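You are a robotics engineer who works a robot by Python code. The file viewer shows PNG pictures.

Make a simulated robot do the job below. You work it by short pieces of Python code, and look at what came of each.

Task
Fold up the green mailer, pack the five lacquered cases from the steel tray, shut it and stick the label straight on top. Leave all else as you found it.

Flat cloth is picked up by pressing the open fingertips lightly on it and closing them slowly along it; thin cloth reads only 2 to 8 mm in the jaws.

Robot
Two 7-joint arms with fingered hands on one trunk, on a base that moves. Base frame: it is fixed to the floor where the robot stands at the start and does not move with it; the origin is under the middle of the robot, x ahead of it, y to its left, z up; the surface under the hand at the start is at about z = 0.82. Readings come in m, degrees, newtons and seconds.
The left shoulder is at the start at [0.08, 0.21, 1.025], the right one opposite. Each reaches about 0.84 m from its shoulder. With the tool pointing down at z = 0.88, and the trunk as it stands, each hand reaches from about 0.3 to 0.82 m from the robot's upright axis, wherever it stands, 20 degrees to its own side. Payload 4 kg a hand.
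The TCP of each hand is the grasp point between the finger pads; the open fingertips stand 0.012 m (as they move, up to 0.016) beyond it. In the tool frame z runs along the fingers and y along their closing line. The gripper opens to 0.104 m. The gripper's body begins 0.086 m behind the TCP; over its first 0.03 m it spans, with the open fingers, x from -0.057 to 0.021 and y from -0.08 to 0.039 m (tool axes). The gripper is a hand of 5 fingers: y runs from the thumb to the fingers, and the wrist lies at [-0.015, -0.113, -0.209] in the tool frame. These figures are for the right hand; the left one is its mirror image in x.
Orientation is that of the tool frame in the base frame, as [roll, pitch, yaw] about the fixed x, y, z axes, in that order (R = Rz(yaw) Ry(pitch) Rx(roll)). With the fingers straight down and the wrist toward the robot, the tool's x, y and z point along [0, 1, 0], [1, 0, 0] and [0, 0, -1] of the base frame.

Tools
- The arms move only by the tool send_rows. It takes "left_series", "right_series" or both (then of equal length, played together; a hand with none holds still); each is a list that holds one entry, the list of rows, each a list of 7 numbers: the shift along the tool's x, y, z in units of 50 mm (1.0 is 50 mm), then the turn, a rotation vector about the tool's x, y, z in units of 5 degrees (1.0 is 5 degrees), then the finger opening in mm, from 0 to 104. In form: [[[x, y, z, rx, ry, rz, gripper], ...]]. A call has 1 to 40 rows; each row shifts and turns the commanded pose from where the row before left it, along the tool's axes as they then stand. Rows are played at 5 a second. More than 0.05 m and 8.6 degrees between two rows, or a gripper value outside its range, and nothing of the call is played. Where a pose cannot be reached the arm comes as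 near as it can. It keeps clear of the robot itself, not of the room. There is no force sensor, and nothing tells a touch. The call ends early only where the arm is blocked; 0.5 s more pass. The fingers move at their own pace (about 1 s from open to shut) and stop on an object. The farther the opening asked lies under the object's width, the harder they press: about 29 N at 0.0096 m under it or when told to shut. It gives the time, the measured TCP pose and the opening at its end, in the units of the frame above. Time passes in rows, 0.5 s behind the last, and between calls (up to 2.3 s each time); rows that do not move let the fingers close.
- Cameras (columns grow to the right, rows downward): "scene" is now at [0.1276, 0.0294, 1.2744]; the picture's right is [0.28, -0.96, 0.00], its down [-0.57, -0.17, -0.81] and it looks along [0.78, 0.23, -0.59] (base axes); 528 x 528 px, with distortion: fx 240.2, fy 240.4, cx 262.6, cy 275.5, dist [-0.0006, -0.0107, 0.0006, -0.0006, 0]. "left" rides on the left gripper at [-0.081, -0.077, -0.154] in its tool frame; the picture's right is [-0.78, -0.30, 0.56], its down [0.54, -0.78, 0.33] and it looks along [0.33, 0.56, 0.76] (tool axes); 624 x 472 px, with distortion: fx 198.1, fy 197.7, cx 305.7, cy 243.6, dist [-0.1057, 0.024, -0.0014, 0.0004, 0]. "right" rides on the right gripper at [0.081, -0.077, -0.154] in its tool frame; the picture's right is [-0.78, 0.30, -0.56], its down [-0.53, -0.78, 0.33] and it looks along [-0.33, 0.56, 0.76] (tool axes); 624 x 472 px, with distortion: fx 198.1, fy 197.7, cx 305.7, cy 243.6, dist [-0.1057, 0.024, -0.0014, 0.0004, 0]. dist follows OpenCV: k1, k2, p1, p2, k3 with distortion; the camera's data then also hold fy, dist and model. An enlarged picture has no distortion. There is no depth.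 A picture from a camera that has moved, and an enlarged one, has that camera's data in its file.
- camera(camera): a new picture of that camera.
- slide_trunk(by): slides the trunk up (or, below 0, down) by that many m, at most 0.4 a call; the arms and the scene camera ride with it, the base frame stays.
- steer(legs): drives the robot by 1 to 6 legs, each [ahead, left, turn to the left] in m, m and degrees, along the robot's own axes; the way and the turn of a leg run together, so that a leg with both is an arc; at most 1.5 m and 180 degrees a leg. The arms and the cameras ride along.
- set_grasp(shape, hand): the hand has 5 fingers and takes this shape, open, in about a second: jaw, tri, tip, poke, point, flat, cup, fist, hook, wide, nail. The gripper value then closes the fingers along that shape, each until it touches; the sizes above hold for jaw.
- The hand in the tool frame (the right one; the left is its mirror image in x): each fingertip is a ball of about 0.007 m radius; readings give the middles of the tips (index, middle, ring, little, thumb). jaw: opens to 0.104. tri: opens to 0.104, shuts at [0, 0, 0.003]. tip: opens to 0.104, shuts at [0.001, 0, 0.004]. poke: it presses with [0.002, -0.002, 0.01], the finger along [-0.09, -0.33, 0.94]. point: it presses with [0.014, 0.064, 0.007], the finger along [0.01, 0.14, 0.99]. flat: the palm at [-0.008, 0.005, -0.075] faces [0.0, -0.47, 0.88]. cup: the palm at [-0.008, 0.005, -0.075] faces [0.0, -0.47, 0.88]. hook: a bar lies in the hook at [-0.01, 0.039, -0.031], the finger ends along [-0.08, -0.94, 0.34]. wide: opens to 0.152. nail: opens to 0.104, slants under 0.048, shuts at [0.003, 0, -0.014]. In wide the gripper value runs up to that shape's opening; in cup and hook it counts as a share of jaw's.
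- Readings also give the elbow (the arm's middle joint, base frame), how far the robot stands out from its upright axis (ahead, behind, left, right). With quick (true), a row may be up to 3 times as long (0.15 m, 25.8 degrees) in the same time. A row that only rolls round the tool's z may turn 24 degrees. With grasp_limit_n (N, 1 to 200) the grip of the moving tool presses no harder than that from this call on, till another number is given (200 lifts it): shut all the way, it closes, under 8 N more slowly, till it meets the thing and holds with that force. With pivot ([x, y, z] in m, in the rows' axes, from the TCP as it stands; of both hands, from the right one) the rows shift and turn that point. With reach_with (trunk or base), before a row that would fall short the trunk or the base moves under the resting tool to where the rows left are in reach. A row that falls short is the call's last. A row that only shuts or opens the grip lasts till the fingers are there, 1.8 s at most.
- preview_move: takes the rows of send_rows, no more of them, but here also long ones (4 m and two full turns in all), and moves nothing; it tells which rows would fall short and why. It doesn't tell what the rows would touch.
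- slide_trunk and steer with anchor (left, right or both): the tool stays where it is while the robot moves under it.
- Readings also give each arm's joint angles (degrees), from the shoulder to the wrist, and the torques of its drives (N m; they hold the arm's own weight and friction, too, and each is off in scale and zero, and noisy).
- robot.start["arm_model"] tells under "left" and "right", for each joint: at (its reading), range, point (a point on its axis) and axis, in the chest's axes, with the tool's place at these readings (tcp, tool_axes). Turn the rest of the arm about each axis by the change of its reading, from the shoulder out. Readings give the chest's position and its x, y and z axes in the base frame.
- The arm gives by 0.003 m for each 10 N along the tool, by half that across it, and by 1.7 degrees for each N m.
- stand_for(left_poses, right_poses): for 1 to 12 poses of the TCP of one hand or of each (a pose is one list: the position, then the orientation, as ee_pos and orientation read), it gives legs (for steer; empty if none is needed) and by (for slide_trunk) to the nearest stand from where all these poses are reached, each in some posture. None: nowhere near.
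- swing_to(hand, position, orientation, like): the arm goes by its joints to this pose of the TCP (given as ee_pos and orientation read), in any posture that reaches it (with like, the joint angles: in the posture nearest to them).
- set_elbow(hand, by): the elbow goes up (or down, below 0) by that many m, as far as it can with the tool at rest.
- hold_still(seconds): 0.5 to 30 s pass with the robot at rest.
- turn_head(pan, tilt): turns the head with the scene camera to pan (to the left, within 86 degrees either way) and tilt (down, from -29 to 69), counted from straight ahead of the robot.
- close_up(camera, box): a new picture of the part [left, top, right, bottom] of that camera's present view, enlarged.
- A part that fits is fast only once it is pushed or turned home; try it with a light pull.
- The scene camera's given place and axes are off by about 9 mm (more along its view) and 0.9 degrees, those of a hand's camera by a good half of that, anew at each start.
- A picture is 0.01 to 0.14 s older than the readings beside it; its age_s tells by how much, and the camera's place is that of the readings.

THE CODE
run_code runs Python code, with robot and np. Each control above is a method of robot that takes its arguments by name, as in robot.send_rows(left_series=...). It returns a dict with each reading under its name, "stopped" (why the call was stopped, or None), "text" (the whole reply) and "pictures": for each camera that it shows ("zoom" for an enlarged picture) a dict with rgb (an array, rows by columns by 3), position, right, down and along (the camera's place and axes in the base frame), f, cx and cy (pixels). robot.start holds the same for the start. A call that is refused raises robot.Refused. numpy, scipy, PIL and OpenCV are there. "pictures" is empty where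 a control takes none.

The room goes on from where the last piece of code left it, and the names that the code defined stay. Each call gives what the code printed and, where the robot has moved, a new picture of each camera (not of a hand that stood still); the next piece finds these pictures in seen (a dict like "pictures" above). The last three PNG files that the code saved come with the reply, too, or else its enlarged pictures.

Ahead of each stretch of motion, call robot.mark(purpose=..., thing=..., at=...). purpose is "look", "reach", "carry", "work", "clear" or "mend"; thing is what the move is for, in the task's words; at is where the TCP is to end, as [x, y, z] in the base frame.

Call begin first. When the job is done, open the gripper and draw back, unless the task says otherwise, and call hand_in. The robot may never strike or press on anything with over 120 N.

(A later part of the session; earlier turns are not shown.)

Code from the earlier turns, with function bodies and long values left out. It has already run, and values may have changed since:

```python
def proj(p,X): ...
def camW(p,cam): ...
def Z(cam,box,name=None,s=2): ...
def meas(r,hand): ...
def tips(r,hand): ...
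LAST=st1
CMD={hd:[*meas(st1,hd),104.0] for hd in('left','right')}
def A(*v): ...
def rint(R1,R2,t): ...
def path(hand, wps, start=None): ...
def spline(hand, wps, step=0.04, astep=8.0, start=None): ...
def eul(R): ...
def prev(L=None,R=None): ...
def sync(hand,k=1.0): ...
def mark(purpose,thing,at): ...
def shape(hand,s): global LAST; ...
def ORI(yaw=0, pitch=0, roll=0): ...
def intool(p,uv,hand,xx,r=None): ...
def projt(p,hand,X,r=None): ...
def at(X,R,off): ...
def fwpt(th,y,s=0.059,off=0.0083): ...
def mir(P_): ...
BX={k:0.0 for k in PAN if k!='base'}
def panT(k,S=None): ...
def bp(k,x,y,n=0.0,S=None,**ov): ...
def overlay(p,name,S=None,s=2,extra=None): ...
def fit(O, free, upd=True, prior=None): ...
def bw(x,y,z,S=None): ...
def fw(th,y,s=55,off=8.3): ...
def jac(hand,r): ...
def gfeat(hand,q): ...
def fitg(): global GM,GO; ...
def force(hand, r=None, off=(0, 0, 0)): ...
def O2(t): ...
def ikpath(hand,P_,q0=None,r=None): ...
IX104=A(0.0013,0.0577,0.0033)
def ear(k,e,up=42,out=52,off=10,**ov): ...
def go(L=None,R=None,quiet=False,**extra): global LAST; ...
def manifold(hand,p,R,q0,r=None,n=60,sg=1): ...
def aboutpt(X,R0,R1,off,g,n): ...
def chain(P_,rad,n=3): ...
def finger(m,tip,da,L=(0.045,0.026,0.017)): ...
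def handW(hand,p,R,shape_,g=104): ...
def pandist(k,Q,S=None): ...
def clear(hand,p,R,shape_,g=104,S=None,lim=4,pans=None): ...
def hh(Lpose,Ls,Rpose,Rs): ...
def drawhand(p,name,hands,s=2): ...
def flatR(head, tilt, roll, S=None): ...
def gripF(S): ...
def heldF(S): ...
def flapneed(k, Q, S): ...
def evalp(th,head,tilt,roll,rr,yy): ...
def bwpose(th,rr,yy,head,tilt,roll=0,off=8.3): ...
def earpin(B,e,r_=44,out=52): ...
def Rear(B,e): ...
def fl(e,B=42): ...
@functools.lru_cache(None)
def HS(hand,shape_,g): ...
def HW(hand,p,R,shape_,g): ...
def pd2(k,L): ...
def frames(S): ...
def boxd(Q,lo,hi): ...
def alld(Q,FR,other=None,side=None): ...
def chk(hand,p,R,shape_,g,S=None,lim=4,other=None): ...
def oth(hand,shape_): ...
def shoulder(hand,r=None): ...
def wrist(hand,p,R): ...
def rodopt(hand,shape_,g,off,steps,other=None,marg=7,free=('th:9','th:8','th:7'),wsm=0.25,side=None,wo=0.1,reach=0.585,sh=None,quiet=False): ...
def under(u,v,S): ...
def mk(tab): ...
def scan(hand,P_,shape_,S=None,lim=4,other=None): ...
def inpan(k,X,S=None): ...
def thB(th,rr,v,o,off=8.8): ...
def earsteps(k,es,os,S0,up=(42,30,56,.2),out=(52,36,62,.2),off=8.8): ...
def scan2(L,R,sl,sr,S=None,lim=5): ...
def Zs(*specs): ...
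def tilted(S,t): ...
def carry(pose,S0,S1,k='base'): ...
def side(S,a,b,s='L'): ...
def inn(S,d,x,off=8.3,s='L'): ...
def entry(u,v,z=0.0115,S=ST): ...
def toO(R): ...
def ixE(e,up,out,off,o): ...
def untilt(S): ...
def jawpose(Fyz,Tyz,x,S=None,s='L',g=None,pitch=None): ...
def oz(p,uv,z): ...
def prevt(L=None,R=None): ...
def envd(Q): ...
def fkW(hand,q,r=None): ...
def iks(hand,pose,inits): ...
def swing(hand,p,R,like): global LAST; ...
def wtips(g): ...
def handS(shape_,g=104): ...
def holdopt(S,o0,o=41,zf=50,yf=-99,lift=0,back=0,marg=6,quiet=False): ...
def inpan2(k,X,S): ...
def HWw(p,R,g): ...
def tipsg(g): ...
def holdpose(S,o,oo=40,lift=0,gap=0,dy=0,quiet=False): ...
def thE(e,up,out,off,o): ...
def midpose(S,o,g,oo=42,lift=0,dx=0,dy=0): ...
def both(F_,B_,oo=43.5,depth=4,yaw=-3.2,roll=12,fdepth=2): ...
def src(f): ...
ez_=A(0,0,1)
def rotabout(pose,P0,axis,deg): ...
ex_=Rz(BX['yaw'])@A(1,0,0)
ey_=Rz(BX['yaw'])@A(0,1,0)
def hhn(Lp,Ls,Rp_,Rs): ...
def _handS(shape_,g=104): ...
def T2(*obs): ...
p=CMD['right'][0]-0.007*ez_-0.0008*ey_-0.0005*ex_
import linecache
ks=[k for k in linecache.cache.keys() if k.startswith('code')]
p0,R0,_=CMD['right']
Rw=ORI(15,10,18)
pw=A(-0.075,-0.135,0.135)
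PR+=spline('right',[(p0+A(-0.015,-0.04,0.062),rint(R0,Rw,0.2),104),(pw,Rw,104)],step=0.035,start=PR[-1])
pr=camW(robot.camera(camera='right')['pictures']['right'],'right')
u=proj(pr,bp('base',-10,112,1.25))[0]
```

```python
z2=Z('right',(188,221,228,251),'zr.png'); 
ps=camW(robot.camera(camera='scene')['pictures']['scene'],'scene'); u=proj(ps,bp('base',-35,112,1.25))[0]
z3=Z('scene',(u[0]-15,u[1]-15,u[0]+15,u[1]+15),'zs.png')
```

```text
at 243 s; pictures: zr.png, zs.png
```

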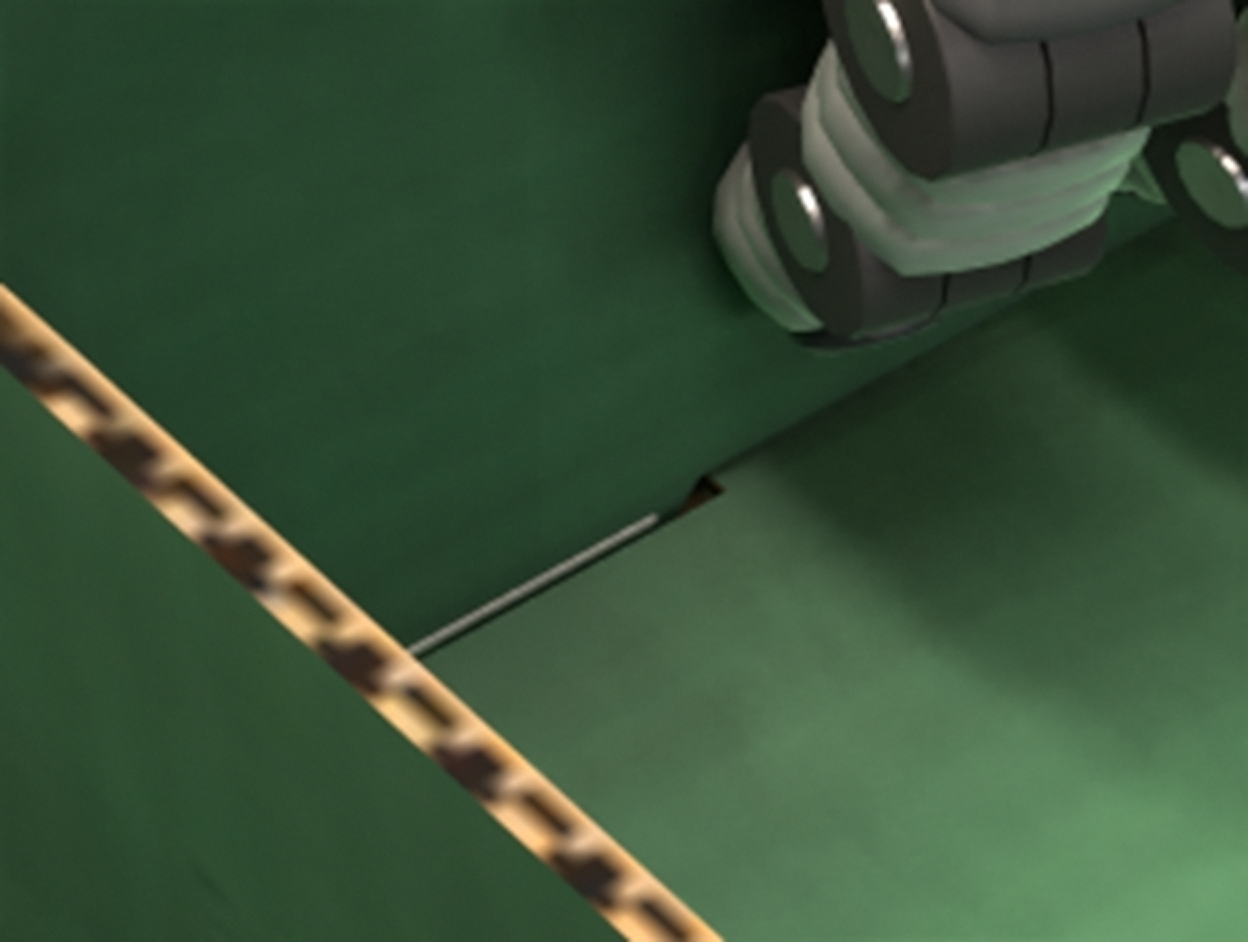

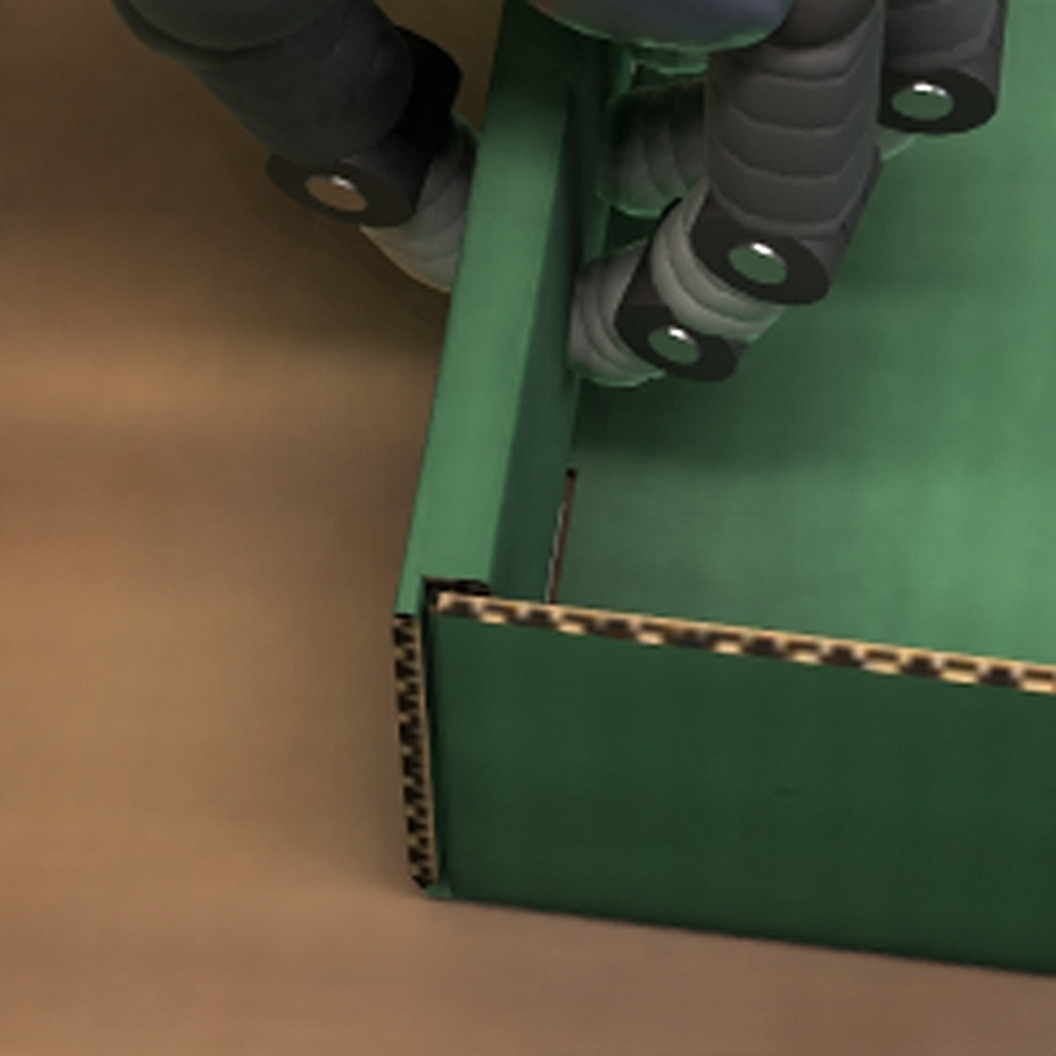

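```python
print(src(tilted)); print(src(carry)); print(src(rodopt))
zs=Z('scene',(230,250,400,370),'zs.png')
```

```text
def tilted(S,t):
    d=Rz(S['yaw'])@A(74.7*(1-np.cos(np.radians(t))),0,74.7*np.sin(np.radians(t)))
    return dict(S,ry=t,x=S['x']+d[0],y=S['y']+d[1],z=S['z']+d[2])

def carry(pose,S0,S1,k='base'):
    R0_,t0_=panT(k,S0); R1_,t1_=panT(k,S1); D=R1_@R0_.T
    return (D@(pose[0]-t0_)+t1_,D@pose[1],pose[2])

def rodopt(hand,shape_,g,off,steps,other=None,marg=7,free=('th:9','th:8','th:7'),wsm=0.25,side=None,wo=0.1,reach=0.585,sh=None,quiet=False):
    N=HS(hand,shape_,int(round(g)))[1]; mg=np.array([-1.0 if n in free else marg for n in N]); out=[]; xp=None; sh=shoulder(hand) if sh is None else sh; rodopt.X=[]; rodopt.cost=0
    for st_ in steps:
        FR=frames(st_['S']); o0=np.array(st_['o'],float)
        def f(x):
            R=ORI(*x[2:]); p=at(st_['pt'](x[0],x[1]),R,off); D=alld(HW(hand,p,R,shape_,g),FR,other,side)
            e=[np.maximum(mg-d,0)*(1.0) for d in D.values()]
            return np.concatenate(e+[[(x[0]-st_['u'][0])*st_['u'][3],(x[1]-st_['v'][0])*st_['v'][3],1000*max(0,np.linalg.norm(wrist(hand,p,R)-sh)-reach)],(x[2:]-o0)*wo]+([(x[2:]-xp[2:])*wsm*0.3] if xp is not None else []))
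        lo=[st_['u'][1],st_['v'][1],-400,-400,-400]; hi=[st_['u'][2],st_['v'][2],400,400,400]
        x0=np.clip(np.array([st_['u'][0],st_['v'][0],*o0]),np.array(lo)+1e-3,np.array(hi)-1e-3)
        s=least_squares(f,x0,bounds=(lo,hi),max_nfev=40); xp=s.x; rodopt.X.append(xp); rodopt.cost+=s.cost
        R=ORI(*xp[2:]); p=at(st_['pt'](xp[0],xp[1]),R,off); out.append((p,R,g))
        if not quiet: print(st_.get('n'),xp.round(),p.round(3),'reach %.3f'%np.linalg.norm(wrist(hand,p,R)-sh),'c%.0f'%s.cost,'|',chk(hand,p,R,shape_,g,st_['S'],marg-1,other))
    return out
at 243 s; pictures: zs.png
```

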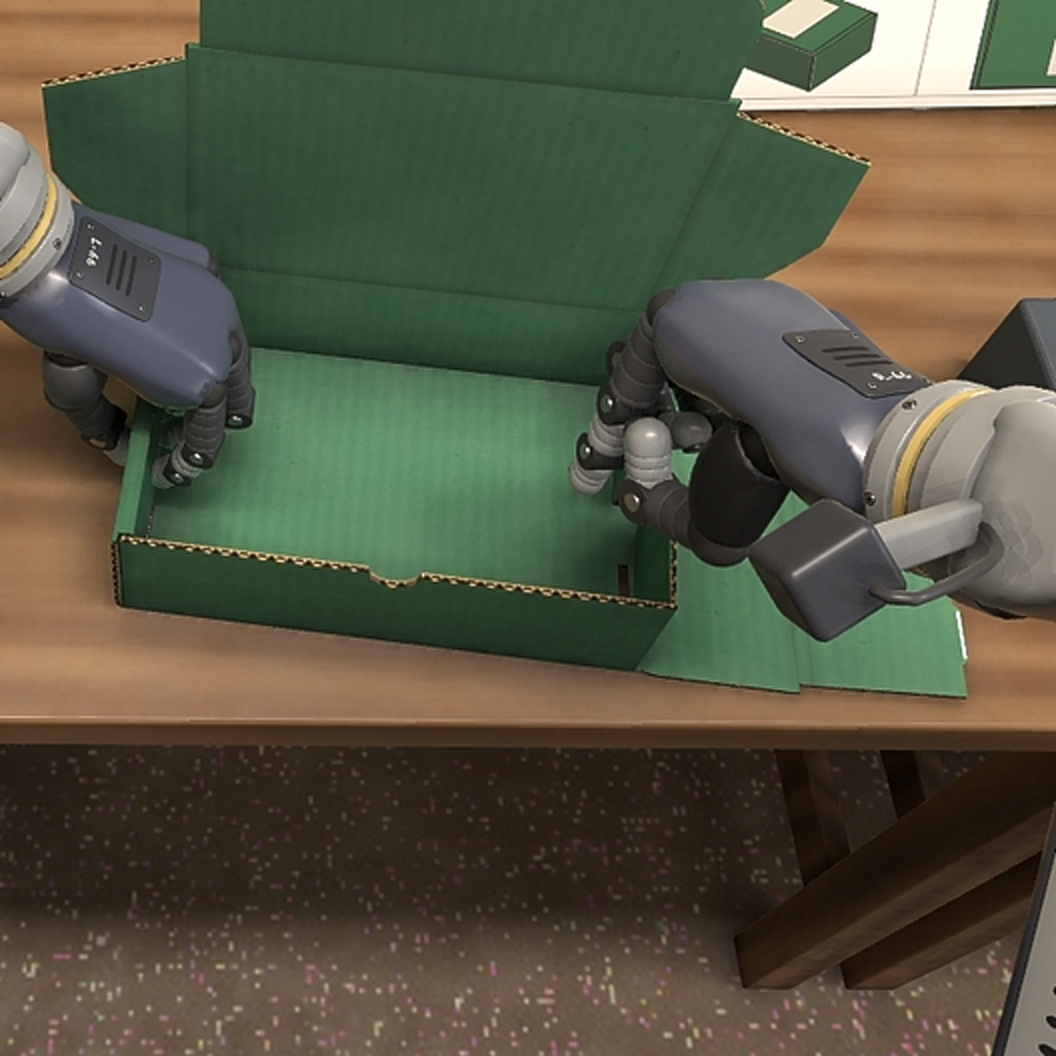

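```python
BX.update(sL=90.5,pL=88,iL=91.5)
fit([(zs,(119,604),'base',(-74.7,117.7)),(zs,(120,539),'F',(-143,115)),(zs,(368,569),'F',(-143,10.5)),(zs,(675,605),'F',(-143,-115)),(zs,(44,86),'dL',(261.5,167)),(zs,(869,162),'dR',(261.5,-167)),(zs,(187,45),'lid',(289.5,107.5)),(zs,(739,101),'lid',(289.5,-107.5)),(zs,(799,692),'sR',(-75.5,-188)),(zs,(966,697),'iR',(-68.4,-261)),(zs,(400,362),'base',(73.5,0,1.25),(73.5,10,1.25)),(zs,(400,287),'B',(144.5,0),(144.5,10))],['x','y','yaw','F','B','lid'])
BX.update(eBR=92,eFR=87)
S0=dict(BX); SF=dict(BX,x=-8,y=45,yaw=2); ST=tilted(SF,13.5)
pL0=(*meas(LAST,'left'),0.); pL0=(pL0[0]+0.0005*ez_,pL0[1],0.)
Lw=[carry(pL0,S0,tilted(dict(S0,x=S0['x']+f*(SF['x']-S0['x']),y=S0['y']+f*(SF['y']-S0['y']),yaw=S0['yaw']+f*(SF['yaw']-S0['yaw'])),t)) for f,t in((0,0),(0.25,3),(0.7,8),(1,13.5))]
PL=path('left',[(*Lw[0],None,2)]); PL+=spline('left',Lw[1:],step=0.016,astep=3,start=PL[-1])
def entryR(d,x,z,S): X=bp('iR',x,-(194+d),0,S=S); X[2]=z; return X
Ren=ORI(SF['yaw']+3,-3,41); pen_=at(entryR(82,-52,0.020,ST),Ren,IX104); print(pen_,chk('right',pen_,Ren,'tip',104,ST,14))
PR=spline('right',[(pen_+A(0,-0.004,0.06),rint(CMD['right'][1],Ren,0.8),104),(pen_,Ren,104)],step=0.02,astep=4)
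print(len(PL),len(PR)); print(prevt(PL,PR)); print([q[0] for q in ikpath('right',PR)][::3],[q[0] for q in ikpath('left',PL)][::4])
print(chk('left',PL[-1][0],PL[-1][1],'jaw',8,ST,14))
```

```text
{'x': -9.8, 'y': -74.4, 'yaw': -8.2, 'F': 90.8, 'B': 93.5, 'lid': -3.2} res mm [0.8 0.5 0.8 0.3 2.6 0.8 0.7 0.9 0.4 1.1 0.4 0.3]
[-0.1036 -0.2426  0.0239] f0:9-iR 8 f0:9-table 13 palm:7-printer 13
10 11
every row is in reach
[array([ 26.,  -5.,  -1., 128.,  40., -91., -19.]), array([  32.,    0.,   11.,  118.,   50., -103.,  -25.]), array([  40.,    3.,    9.,  107.,   52., -107.,  -27.]), array([  44.,    2.,    5.,   98.,   52., -103.,  -31.])] [array([ 30.,  58., -90.,  75.,  90., -62., -62.]), array([ 37.,  52., -81.,  77.,  85., -74., -62.]), array([ 44.,  55., -82.,  75.,  91., -80., -62.])]
f0:9-eFL 2 f1:9-eBL 2 th:9-sL 1 th:4-pL 3 f0:9-iL -2
at 243 s; pictures: scene
```

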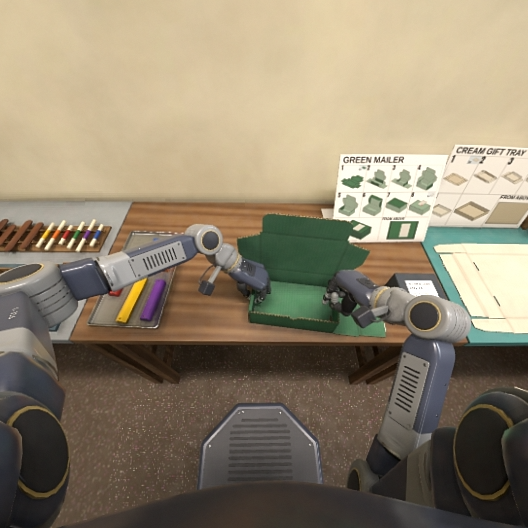

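```python
SF=dict(S0,x=-8,y=58,yaw=2); ST=tilted(SF,13.5)
def Sf(f,t): return tilted(dict(S0,x=S0['x']+f*(SF['x']-S0['x']),y=S0['y']+f*(SF['y']-S0['y']),yaw=S0['yaw']+f*(SF['yaw']-S0['yaw'])),t)
fs=[0,0,0.04,0.13,0.26,0.4,0.54,0.68,0.8,0.9,0.97,1,1,1]; SS=[Sf(f,13.5*f) for f in fs]
PL=path('left',[(*pL0,None,2)])+[carry(pL0,S0,s_) for s_ in SS[2:]]
Ren=ORI(SF['yaw']+3,-3,41); pen_=at(entryR(82,-52,0.020,ST),Ren,IX104); print(pen_,chk('right',pen_,Ren,'tip',104,ST,18))
PR=[tuple(CMD['right'])]*3+spline('right',[(pen_+A(0,-0.006,0.06),rint(CMD['right'][1],Ren,0.8),104),(pen_,Ren,104)],step=0.02,astep=4)
print(len(PL),len(PR)); scan2(None,PR,'jaw','tip',lambda i:SS[min(i,len(SS)-1)],lim=10); print(prevt(PL,PR))
mark('reach','right side wall of the green mailer',pen_)
shape('right','tip')
go(PL,PR); print(force('left'),LAST['left_finger_gap'])
zs,zr,zl=Zs(('scene',(150,200,370,420),'zs.png'),('right',(120,100,480,420),'zr.png'),('left',(180,100,460,360),'zl.png'))
```

```text
[-0.1036 -0.2296  0.0239] f0:9-iR 8 f0:9-table 13
14 14
12 L [-0.003  0.041  0.031]  | R [-0.104 -0.233  0.043] f0:9-iR 9 | hh 220
13 L [-0.003  0.041  0.031]  | R [-0.104 -0.23   0.024] f0:9-iR 8 | hh 219
every row is in reach
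right tip 0.0943 [[0.0, 0.0528, 0.0037], [-0.0085, -0.0047, -0.047], [-0.0253, -0.0066, -0.0545], [-0.0374, -0.0077, -0.0619], [0.0002, -0.0562, 0.0031]]
left p [-0.0126  0.1739  0.0514] err mm [0.1 0.5 1.5] rot [-0.3 -0.2 -0.2] gap 0.0095 q [ 48.  67. -96.  74. 108. -72. -66.] tq [0.53, 11.99, 3.89, 0.78, 0.73, -0.22, -0.06]
right p [-0.1035 -0.2306  0.0221] err mm [ 0.2 -0.9 -1.8] rot [-0.   0.1 -0.1] gap 0.0935 q [ 38.  -1.  10.  97.  52. -99. -33.] tq [1.01, 6.88, 1.94, 5.62, 1.03, -0.1, -0.03]
[-0.3  0.6  0.4] 0.0095
at 250 s; pictures: scene, right, left, zs.png, zr.png, zl.png
```

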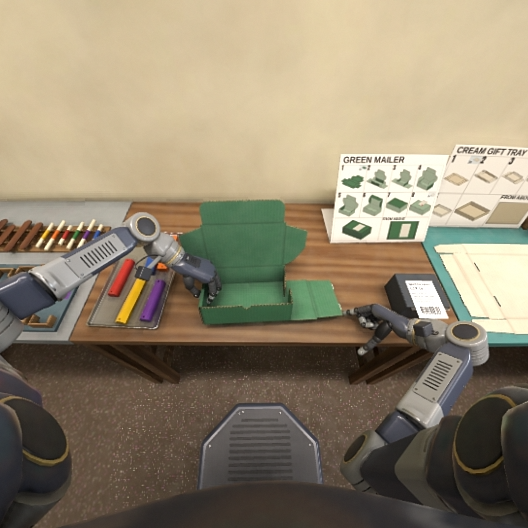

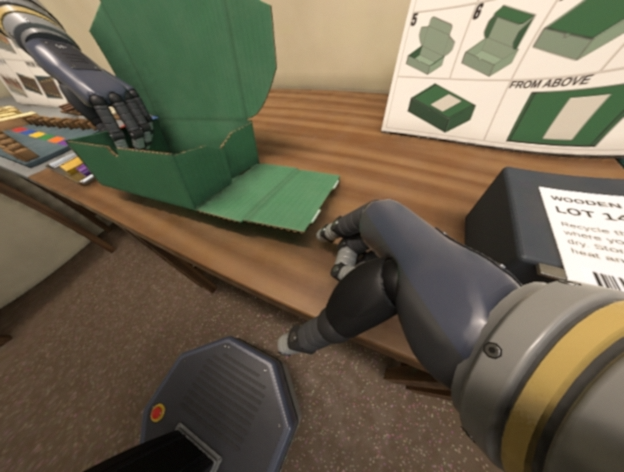

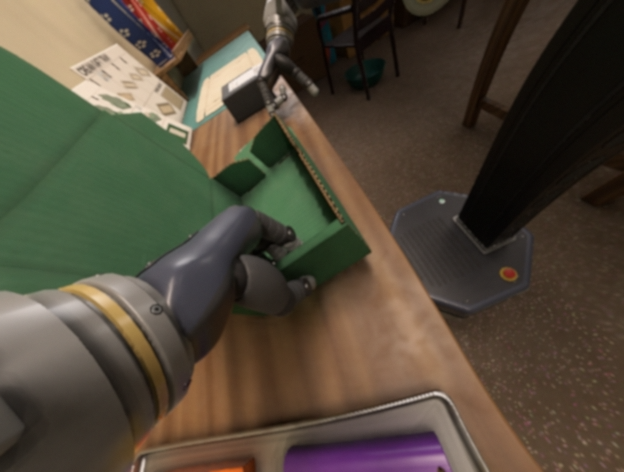

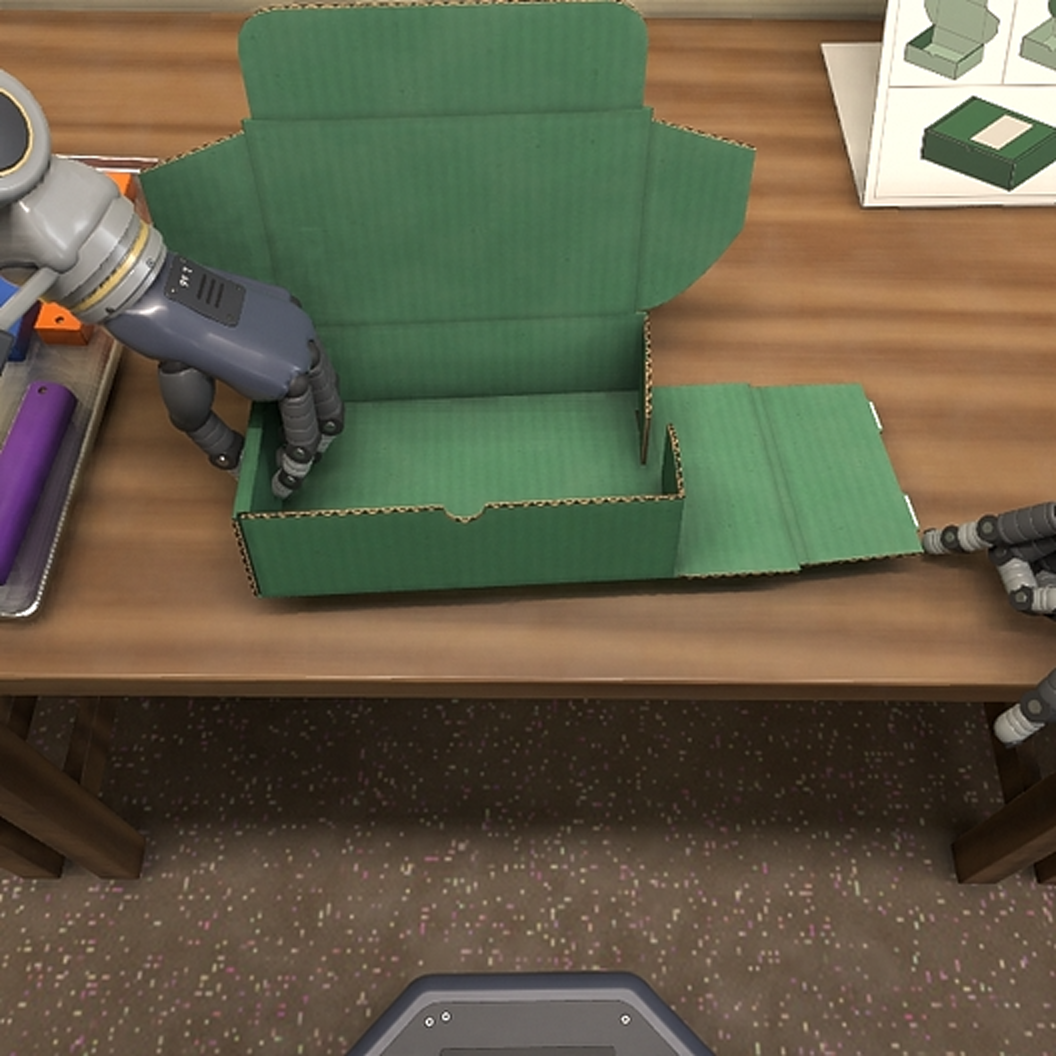

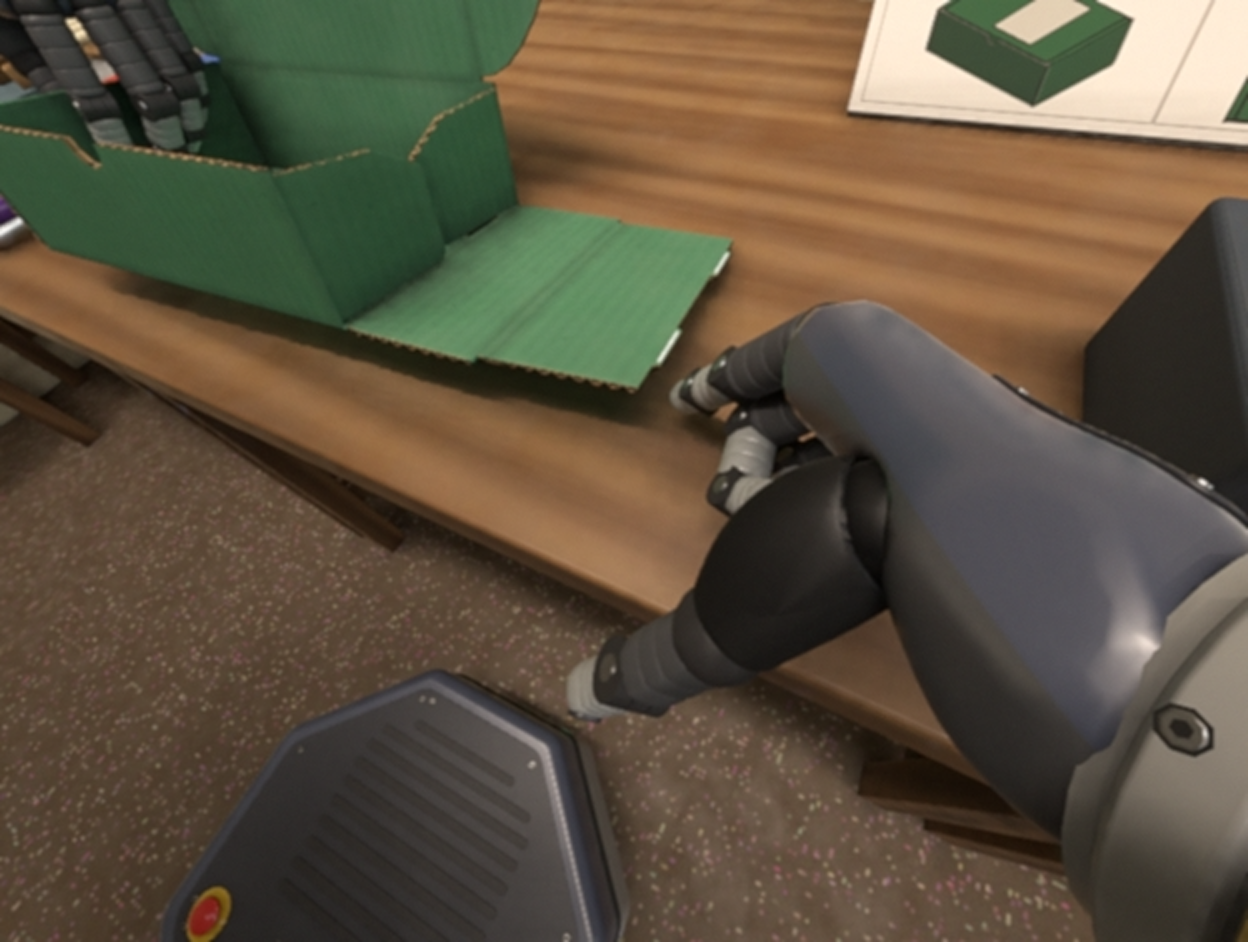

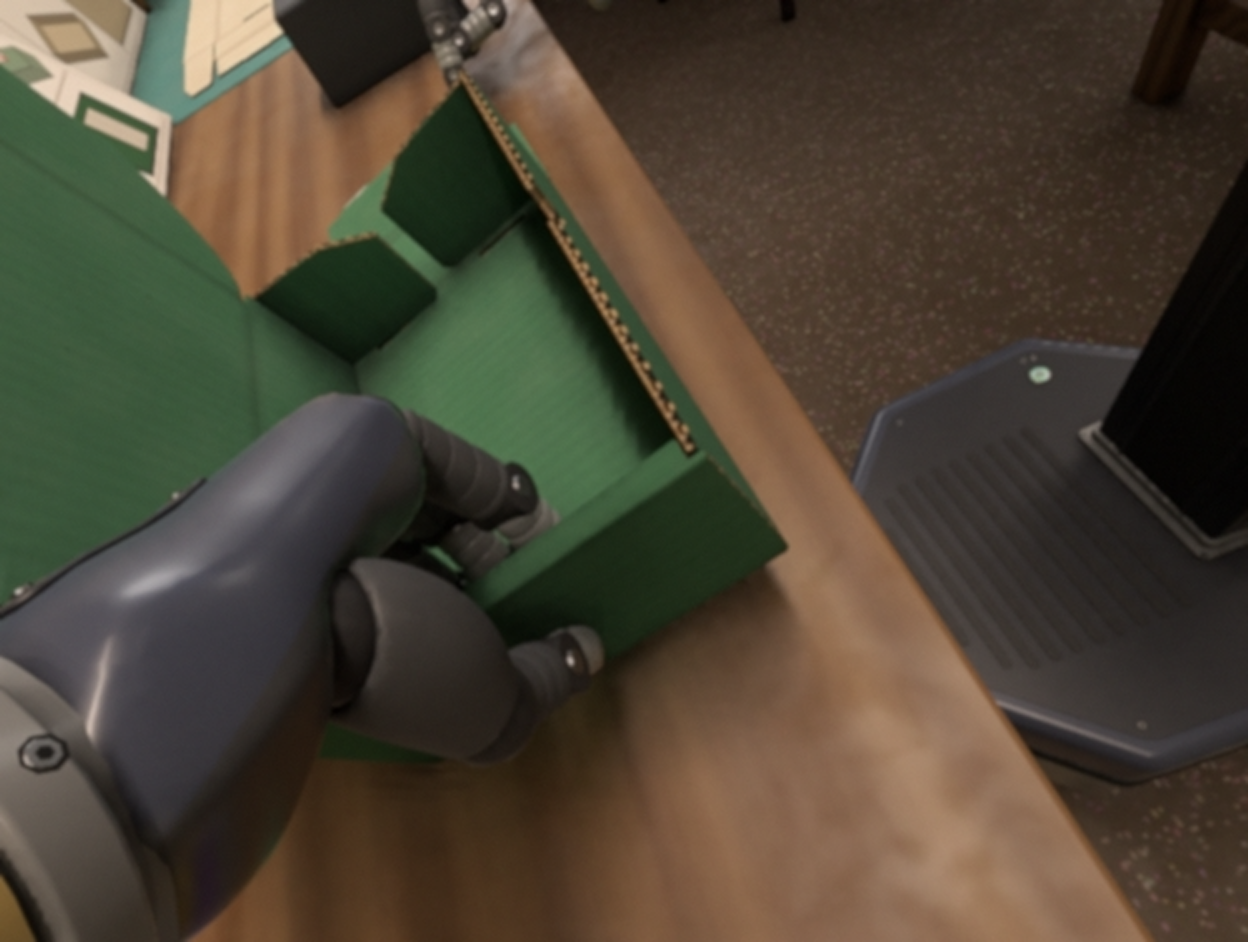

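```python
BX.update(ST)
O=[(zs,(259,595),'base',(-74.7,117.7)),(zs,(243,516),'F',(-143,115)),(zs,(444,510),'F',(-143,10.5)),(zs,(683,497),'F',(-143,-115)),(zs,(142,174),'dL',(261.5,167)),(zs,(754,150),'dR',(261.5,-167)),(zs,(244,122),'lid',(289.5,107.5)),(zs,(653,108),'lid',(289.5,-107.5)),(zs,(800,570),'sR',(-75.5,-188)),(zs,(920,552),'iR',(-68.4,-261)),(zs,(863,384),'iR',(68.4,-261)),(zs,(648,312),'B',(144.5,-115)),(zs,(644,462),'eBR',(81,-185)),(zs,(670,426),'eFR',(-125.4,-185)),
(zr,(636,387),'iR',(-68.4,-261)),(zr,(732,240),'iR',(68.4,-261)),(zr,(473,360),'sR',(-75.5,-188)),(zr,(345,326),'sR',(-75.5,-117.7)),(zr,(274,171),'F',(-143,-115)),(zr,(495,88),'B',(144.5,-115)),(zr,(412,158),'eBR',(126.5,-185)),(zr,(444,254),'eFR',(-81,-185)),
(zl,(786,546),'base',(-74.7,117.7)),(zl,(463,78),'F',(-143,-115)),(zl,(384,207),'eFR',(-125.4,-185)),(zl,(436,291),'eBR',(126.5,-185))]
O=O[:-1]
fit(O,['x','y','z','yaw','ry','rx','B','lid','F','eBR','eFR','sR','iR'])
t=tips(LAST,'right')[0]; print(bp('iR',-52,-261,-1.25),t,inpan('iR',t),LAST['right_fingertips'])
print([bp('base',74.7,y,-1.25)[2].round(4) for y in(117,-117)])
overlay(zr,'o1.png',extra=[t])
```

```text
{'x': -5.6, 'y': 58.3, 'z': 17.4, 'yaw': 2.3, 'ry': 12.9, 'rx': 0.2, 'B': 90.5, 'lid': 1.2, 'F': 90.5, 'eBR': 95.8, 'eFR': 85.9, 'sR': 1.6, 'iR': 0.8} res mm [1.6 1.3 0.9 0.3 2.5 0.8 0.7 1.3 0.5 2.8 1.6 0.9 2.6 0.4 0.9 0.8 0.4 2.7 2.1 1.7 0.9 1.2 1.7 2.9 3.3]
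[-0.0452 -0.2045  0.0319] [-0.0502 -0.2215  0.0166] [ -54.2 -277.1  -18. ] [[-0.0002, 0.0541, 0.0042], [-0.0085, -0.0047, -0.047], [-0.0253, -0.0066, -0.0545], [-0.0374, -0.0077, -0.0619], [-0.0001, -0.0593, 0.0012]]
[np.float64(-0.0002), np.float64(-0.0008)]
at 250 s; pictures: o1.png
```

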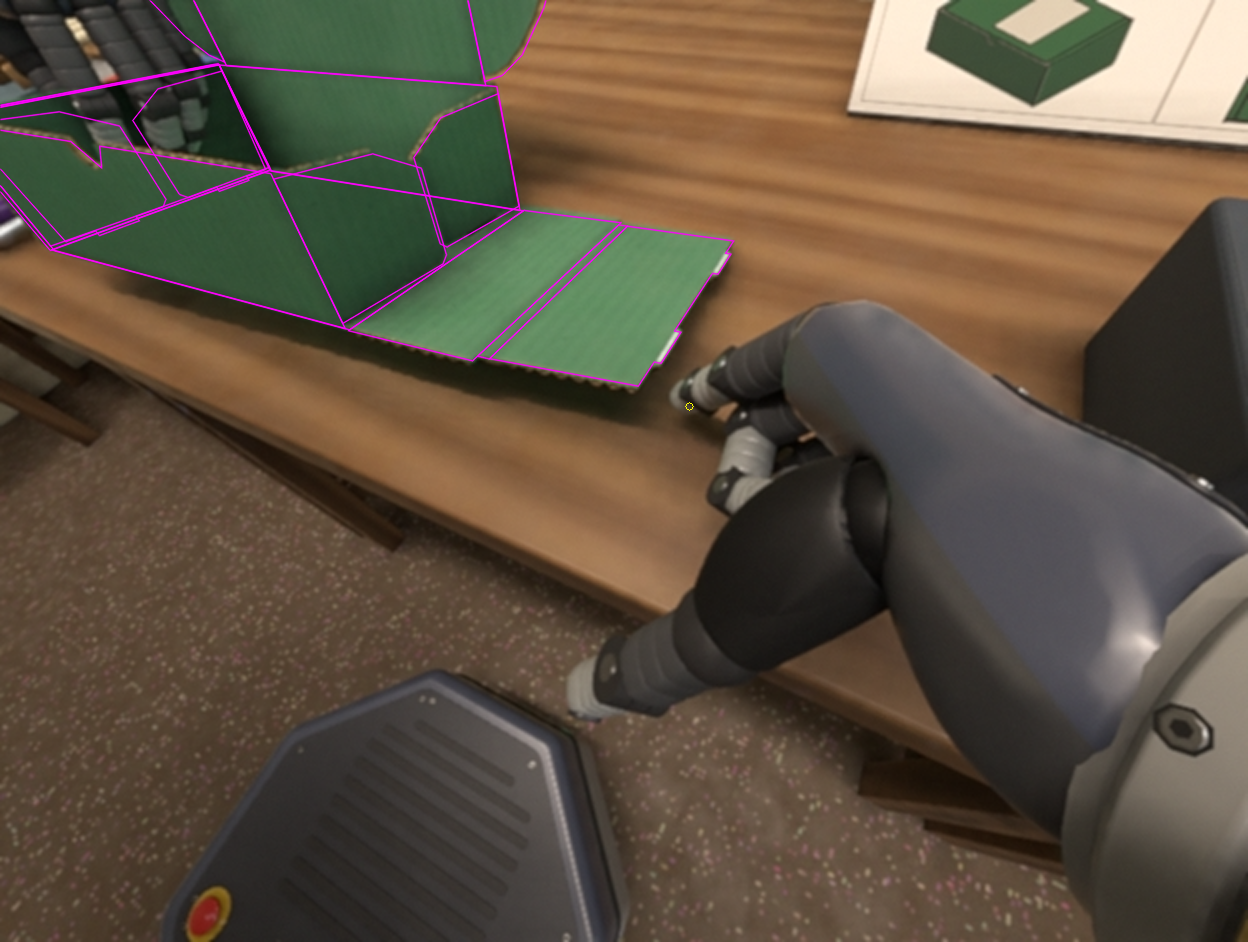

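```python
STm=dict(BX); SF=untilt(dict(BX,rx=0)); print({k:round(SF[k],1) for k in('x','y','yaw')})
IXR=A(0,0.0545,0.004)
pLf=carry((*meas(LAST,'left'),0.),STm,SF); print(pLf[0],toO(pLf[1]))
OLf=HW('left',pLf[0],pLf[1],'jaw',8)
R90=ORI(SF['yaw']+90,47,0); st=[]
for a,f_,d,x in[(14,0.02,58,-42),(25,.12,57,-40),(38,.3,55,-36),(52,.52,53,-31),(66,.72,52,-26),(78,.88,51,-22),(89,1,50,-18)]:
    S=side(SF,a,0.23*a,'R')
    st.append(dict(n=a,S=S,pt=(lambda u,v,S=S:inn(S,u,v,s='R')),u=(d,d-4,d+2,.5),v=(x,x-6,x+6,.5),o=toO(rint(Ren,R90,f_))))
W1=rodopt('right','tip',98,IXR,st,OLf,free=('f0:9','f0:8','f0:7','f0:6'),side={'iR':-1},wo=0.25,marg=5,wsm=0.1)
W1=[(w[0],w[1],104) for w in W1]
print([q[0].astype(int).tolist() for q in ikpath('right',W1)])
Rin=ORI(SF['yaw']+3,-2,47); pin_=at(entryR(61,-43,0.0215,STm),Rin,IXR); print(pin_,chk('right',pin_,Rin,'tip',98,STm,8))
```

```text
{'x': np.float64(-7.5), 'y': np.float64(58.2), 'yaw': 2.3}
[-0.022   0.1736  0.0343] (np.float64(-89.01235875012833), np.float64(-0.6483415361176139), np.float64(0.12691439976659277))
14 [ 60. -42.   7.  -1.  56.] [-0.093 -0.205  0.037] reach 0.406 c15 | f0:7-iR -4
25 [ 58. -40.  19.   8.  48.] [-0.091 -0.196  0.06 ] reach 0.375 c4 | f0:7-iR -3
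38 [ 55. -36.  38.  21.  37.] [-0.082 -0.183  0.078] reach 0.372 c0 | f0:9-iR -1
52 [ 53. -31.  59.  34.  28.] [-0.067 -0.161  0.088] reach 0.402 c0 | f0:9-iR -1
66 [ 52. -26.  74.  42.  17.] [-0.049 -0.131  0.093] reach 0.433 c0 | f0:9-iR -0
78 [ 51. -22.  85.  45.   8.] [-0.033 -0.102  0.091] reach 0.461 c0 | f0:9-iR 0
89 [ 50. -18.  92.  47.   0.] [-0.02  -0.074  0.084] reach 0.485 c0 | f0:9-iR 1
[[39, 2, 9, 87, 62, -102, -28], [37, 1, 7, 95, 63, -102, -32], [37, 3, 4, 96, 66, -103, -44], [40, 8, -5, 88, 75, -105, -58], [44, 14, -19, 80, 84, -104, -72], [46, 20, -34, 72, 93, -100, -84], [44, 27, -45, 65, 102, -96, -96]]
[-0.0901 -0.2074  0.0255] f0:7-iR -8
at 250 s; pictures: none, as the robot has not moved
```

```python
R1=path('right',[(pin_,Rin,104,0.008)])
Rh=ORI(SF['yaw']+4,-2,52); ph=at(entryR(59,-40,0.021,SF),Rh,IXR); print(chk('right',ph,Rh,'tip',98,side(SF,11,1,'R'),8))
R2=path('right',[(ph,Rh,104,None,5)],start=R1[-1])
L1=[tuple(CMD['left'])]*len(R1)+path('left',[(pLf[0]-0.001*ez_,pLf[1],0,None,5)])
Rk=ORI(-80,14,0)
L2=path('left',[(pLf[0]+0.002*ez_,pLf[1],30,None,2)],start=L1[-1])
L2+=spline('left',[(pLf[0]+A(0,0,0.03),pLf[1],48),(pLf[0]+A(0,-0.006,0.068),rint(pLf[1],Rk,.3),55),(bw(-0.018,0.05,0.105,SF),Rk,60)],step=0.024,start=L2[-1])
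scan2(L2,None,'jaw','tip',SF,lim=4)
print(len(L1),len(L2),prevt(L1+L2,R1+R2))
mark('work','right side wall of the green mailer',ph)
go(L1,R1+R2)
mark('clear','left wall of the green mailer',L2[-1][0])
go(L2)
zs,zr,zl=Zs(('scene',(170,220,370,380),'zs.png'),('right',(60,60,420,340),'zr.png'),('left',(140,120,480,400),'zl.png'))
```

```text
f0:7-iR -6
0 L [-0.022  0.174  0.035] f0:9-iL 1 | R [-0.103 -0.231  0.022]  | hh 341
9 8 every row is in reach
left p [-0.0222  0.1752  0.0327] err mm [-0.2  1.6 -0.6] rot [-0.4 -0.1  0.1] gap 0.0096 q [  58.   64. -102.   87.   98.  -59.  -67.] tq [-1.04, 9.51, 3.73, 1.8, 0.87, 0.19, -0.11]
right p [-0.0904 -0.208   0.0249] err mm [ 0.4 -1.2  0.3] rot [-0.2  0.3  0. ] gap 0.0907 q [  37.    1.    9.   89.   59. -100.  -30.] tq [-0.11, 6.62, 1.29, 5.51, 1.3, -0.34, -0.15]
left p [-0.0282  0.1076  0.1045] err mm [-0.7  0.1 -0.5] rot [-0.6  0.1 -0. ] gap 0.059 q [ 62.  62. -98.  98. 102. -51. -56.] tq [0.38, 8.05, 3.71, 1.79, 0.56, 0.44, -0.07]
at 258 s; pictures: scene, right, left, zs.png, zr.png, zl.png
```

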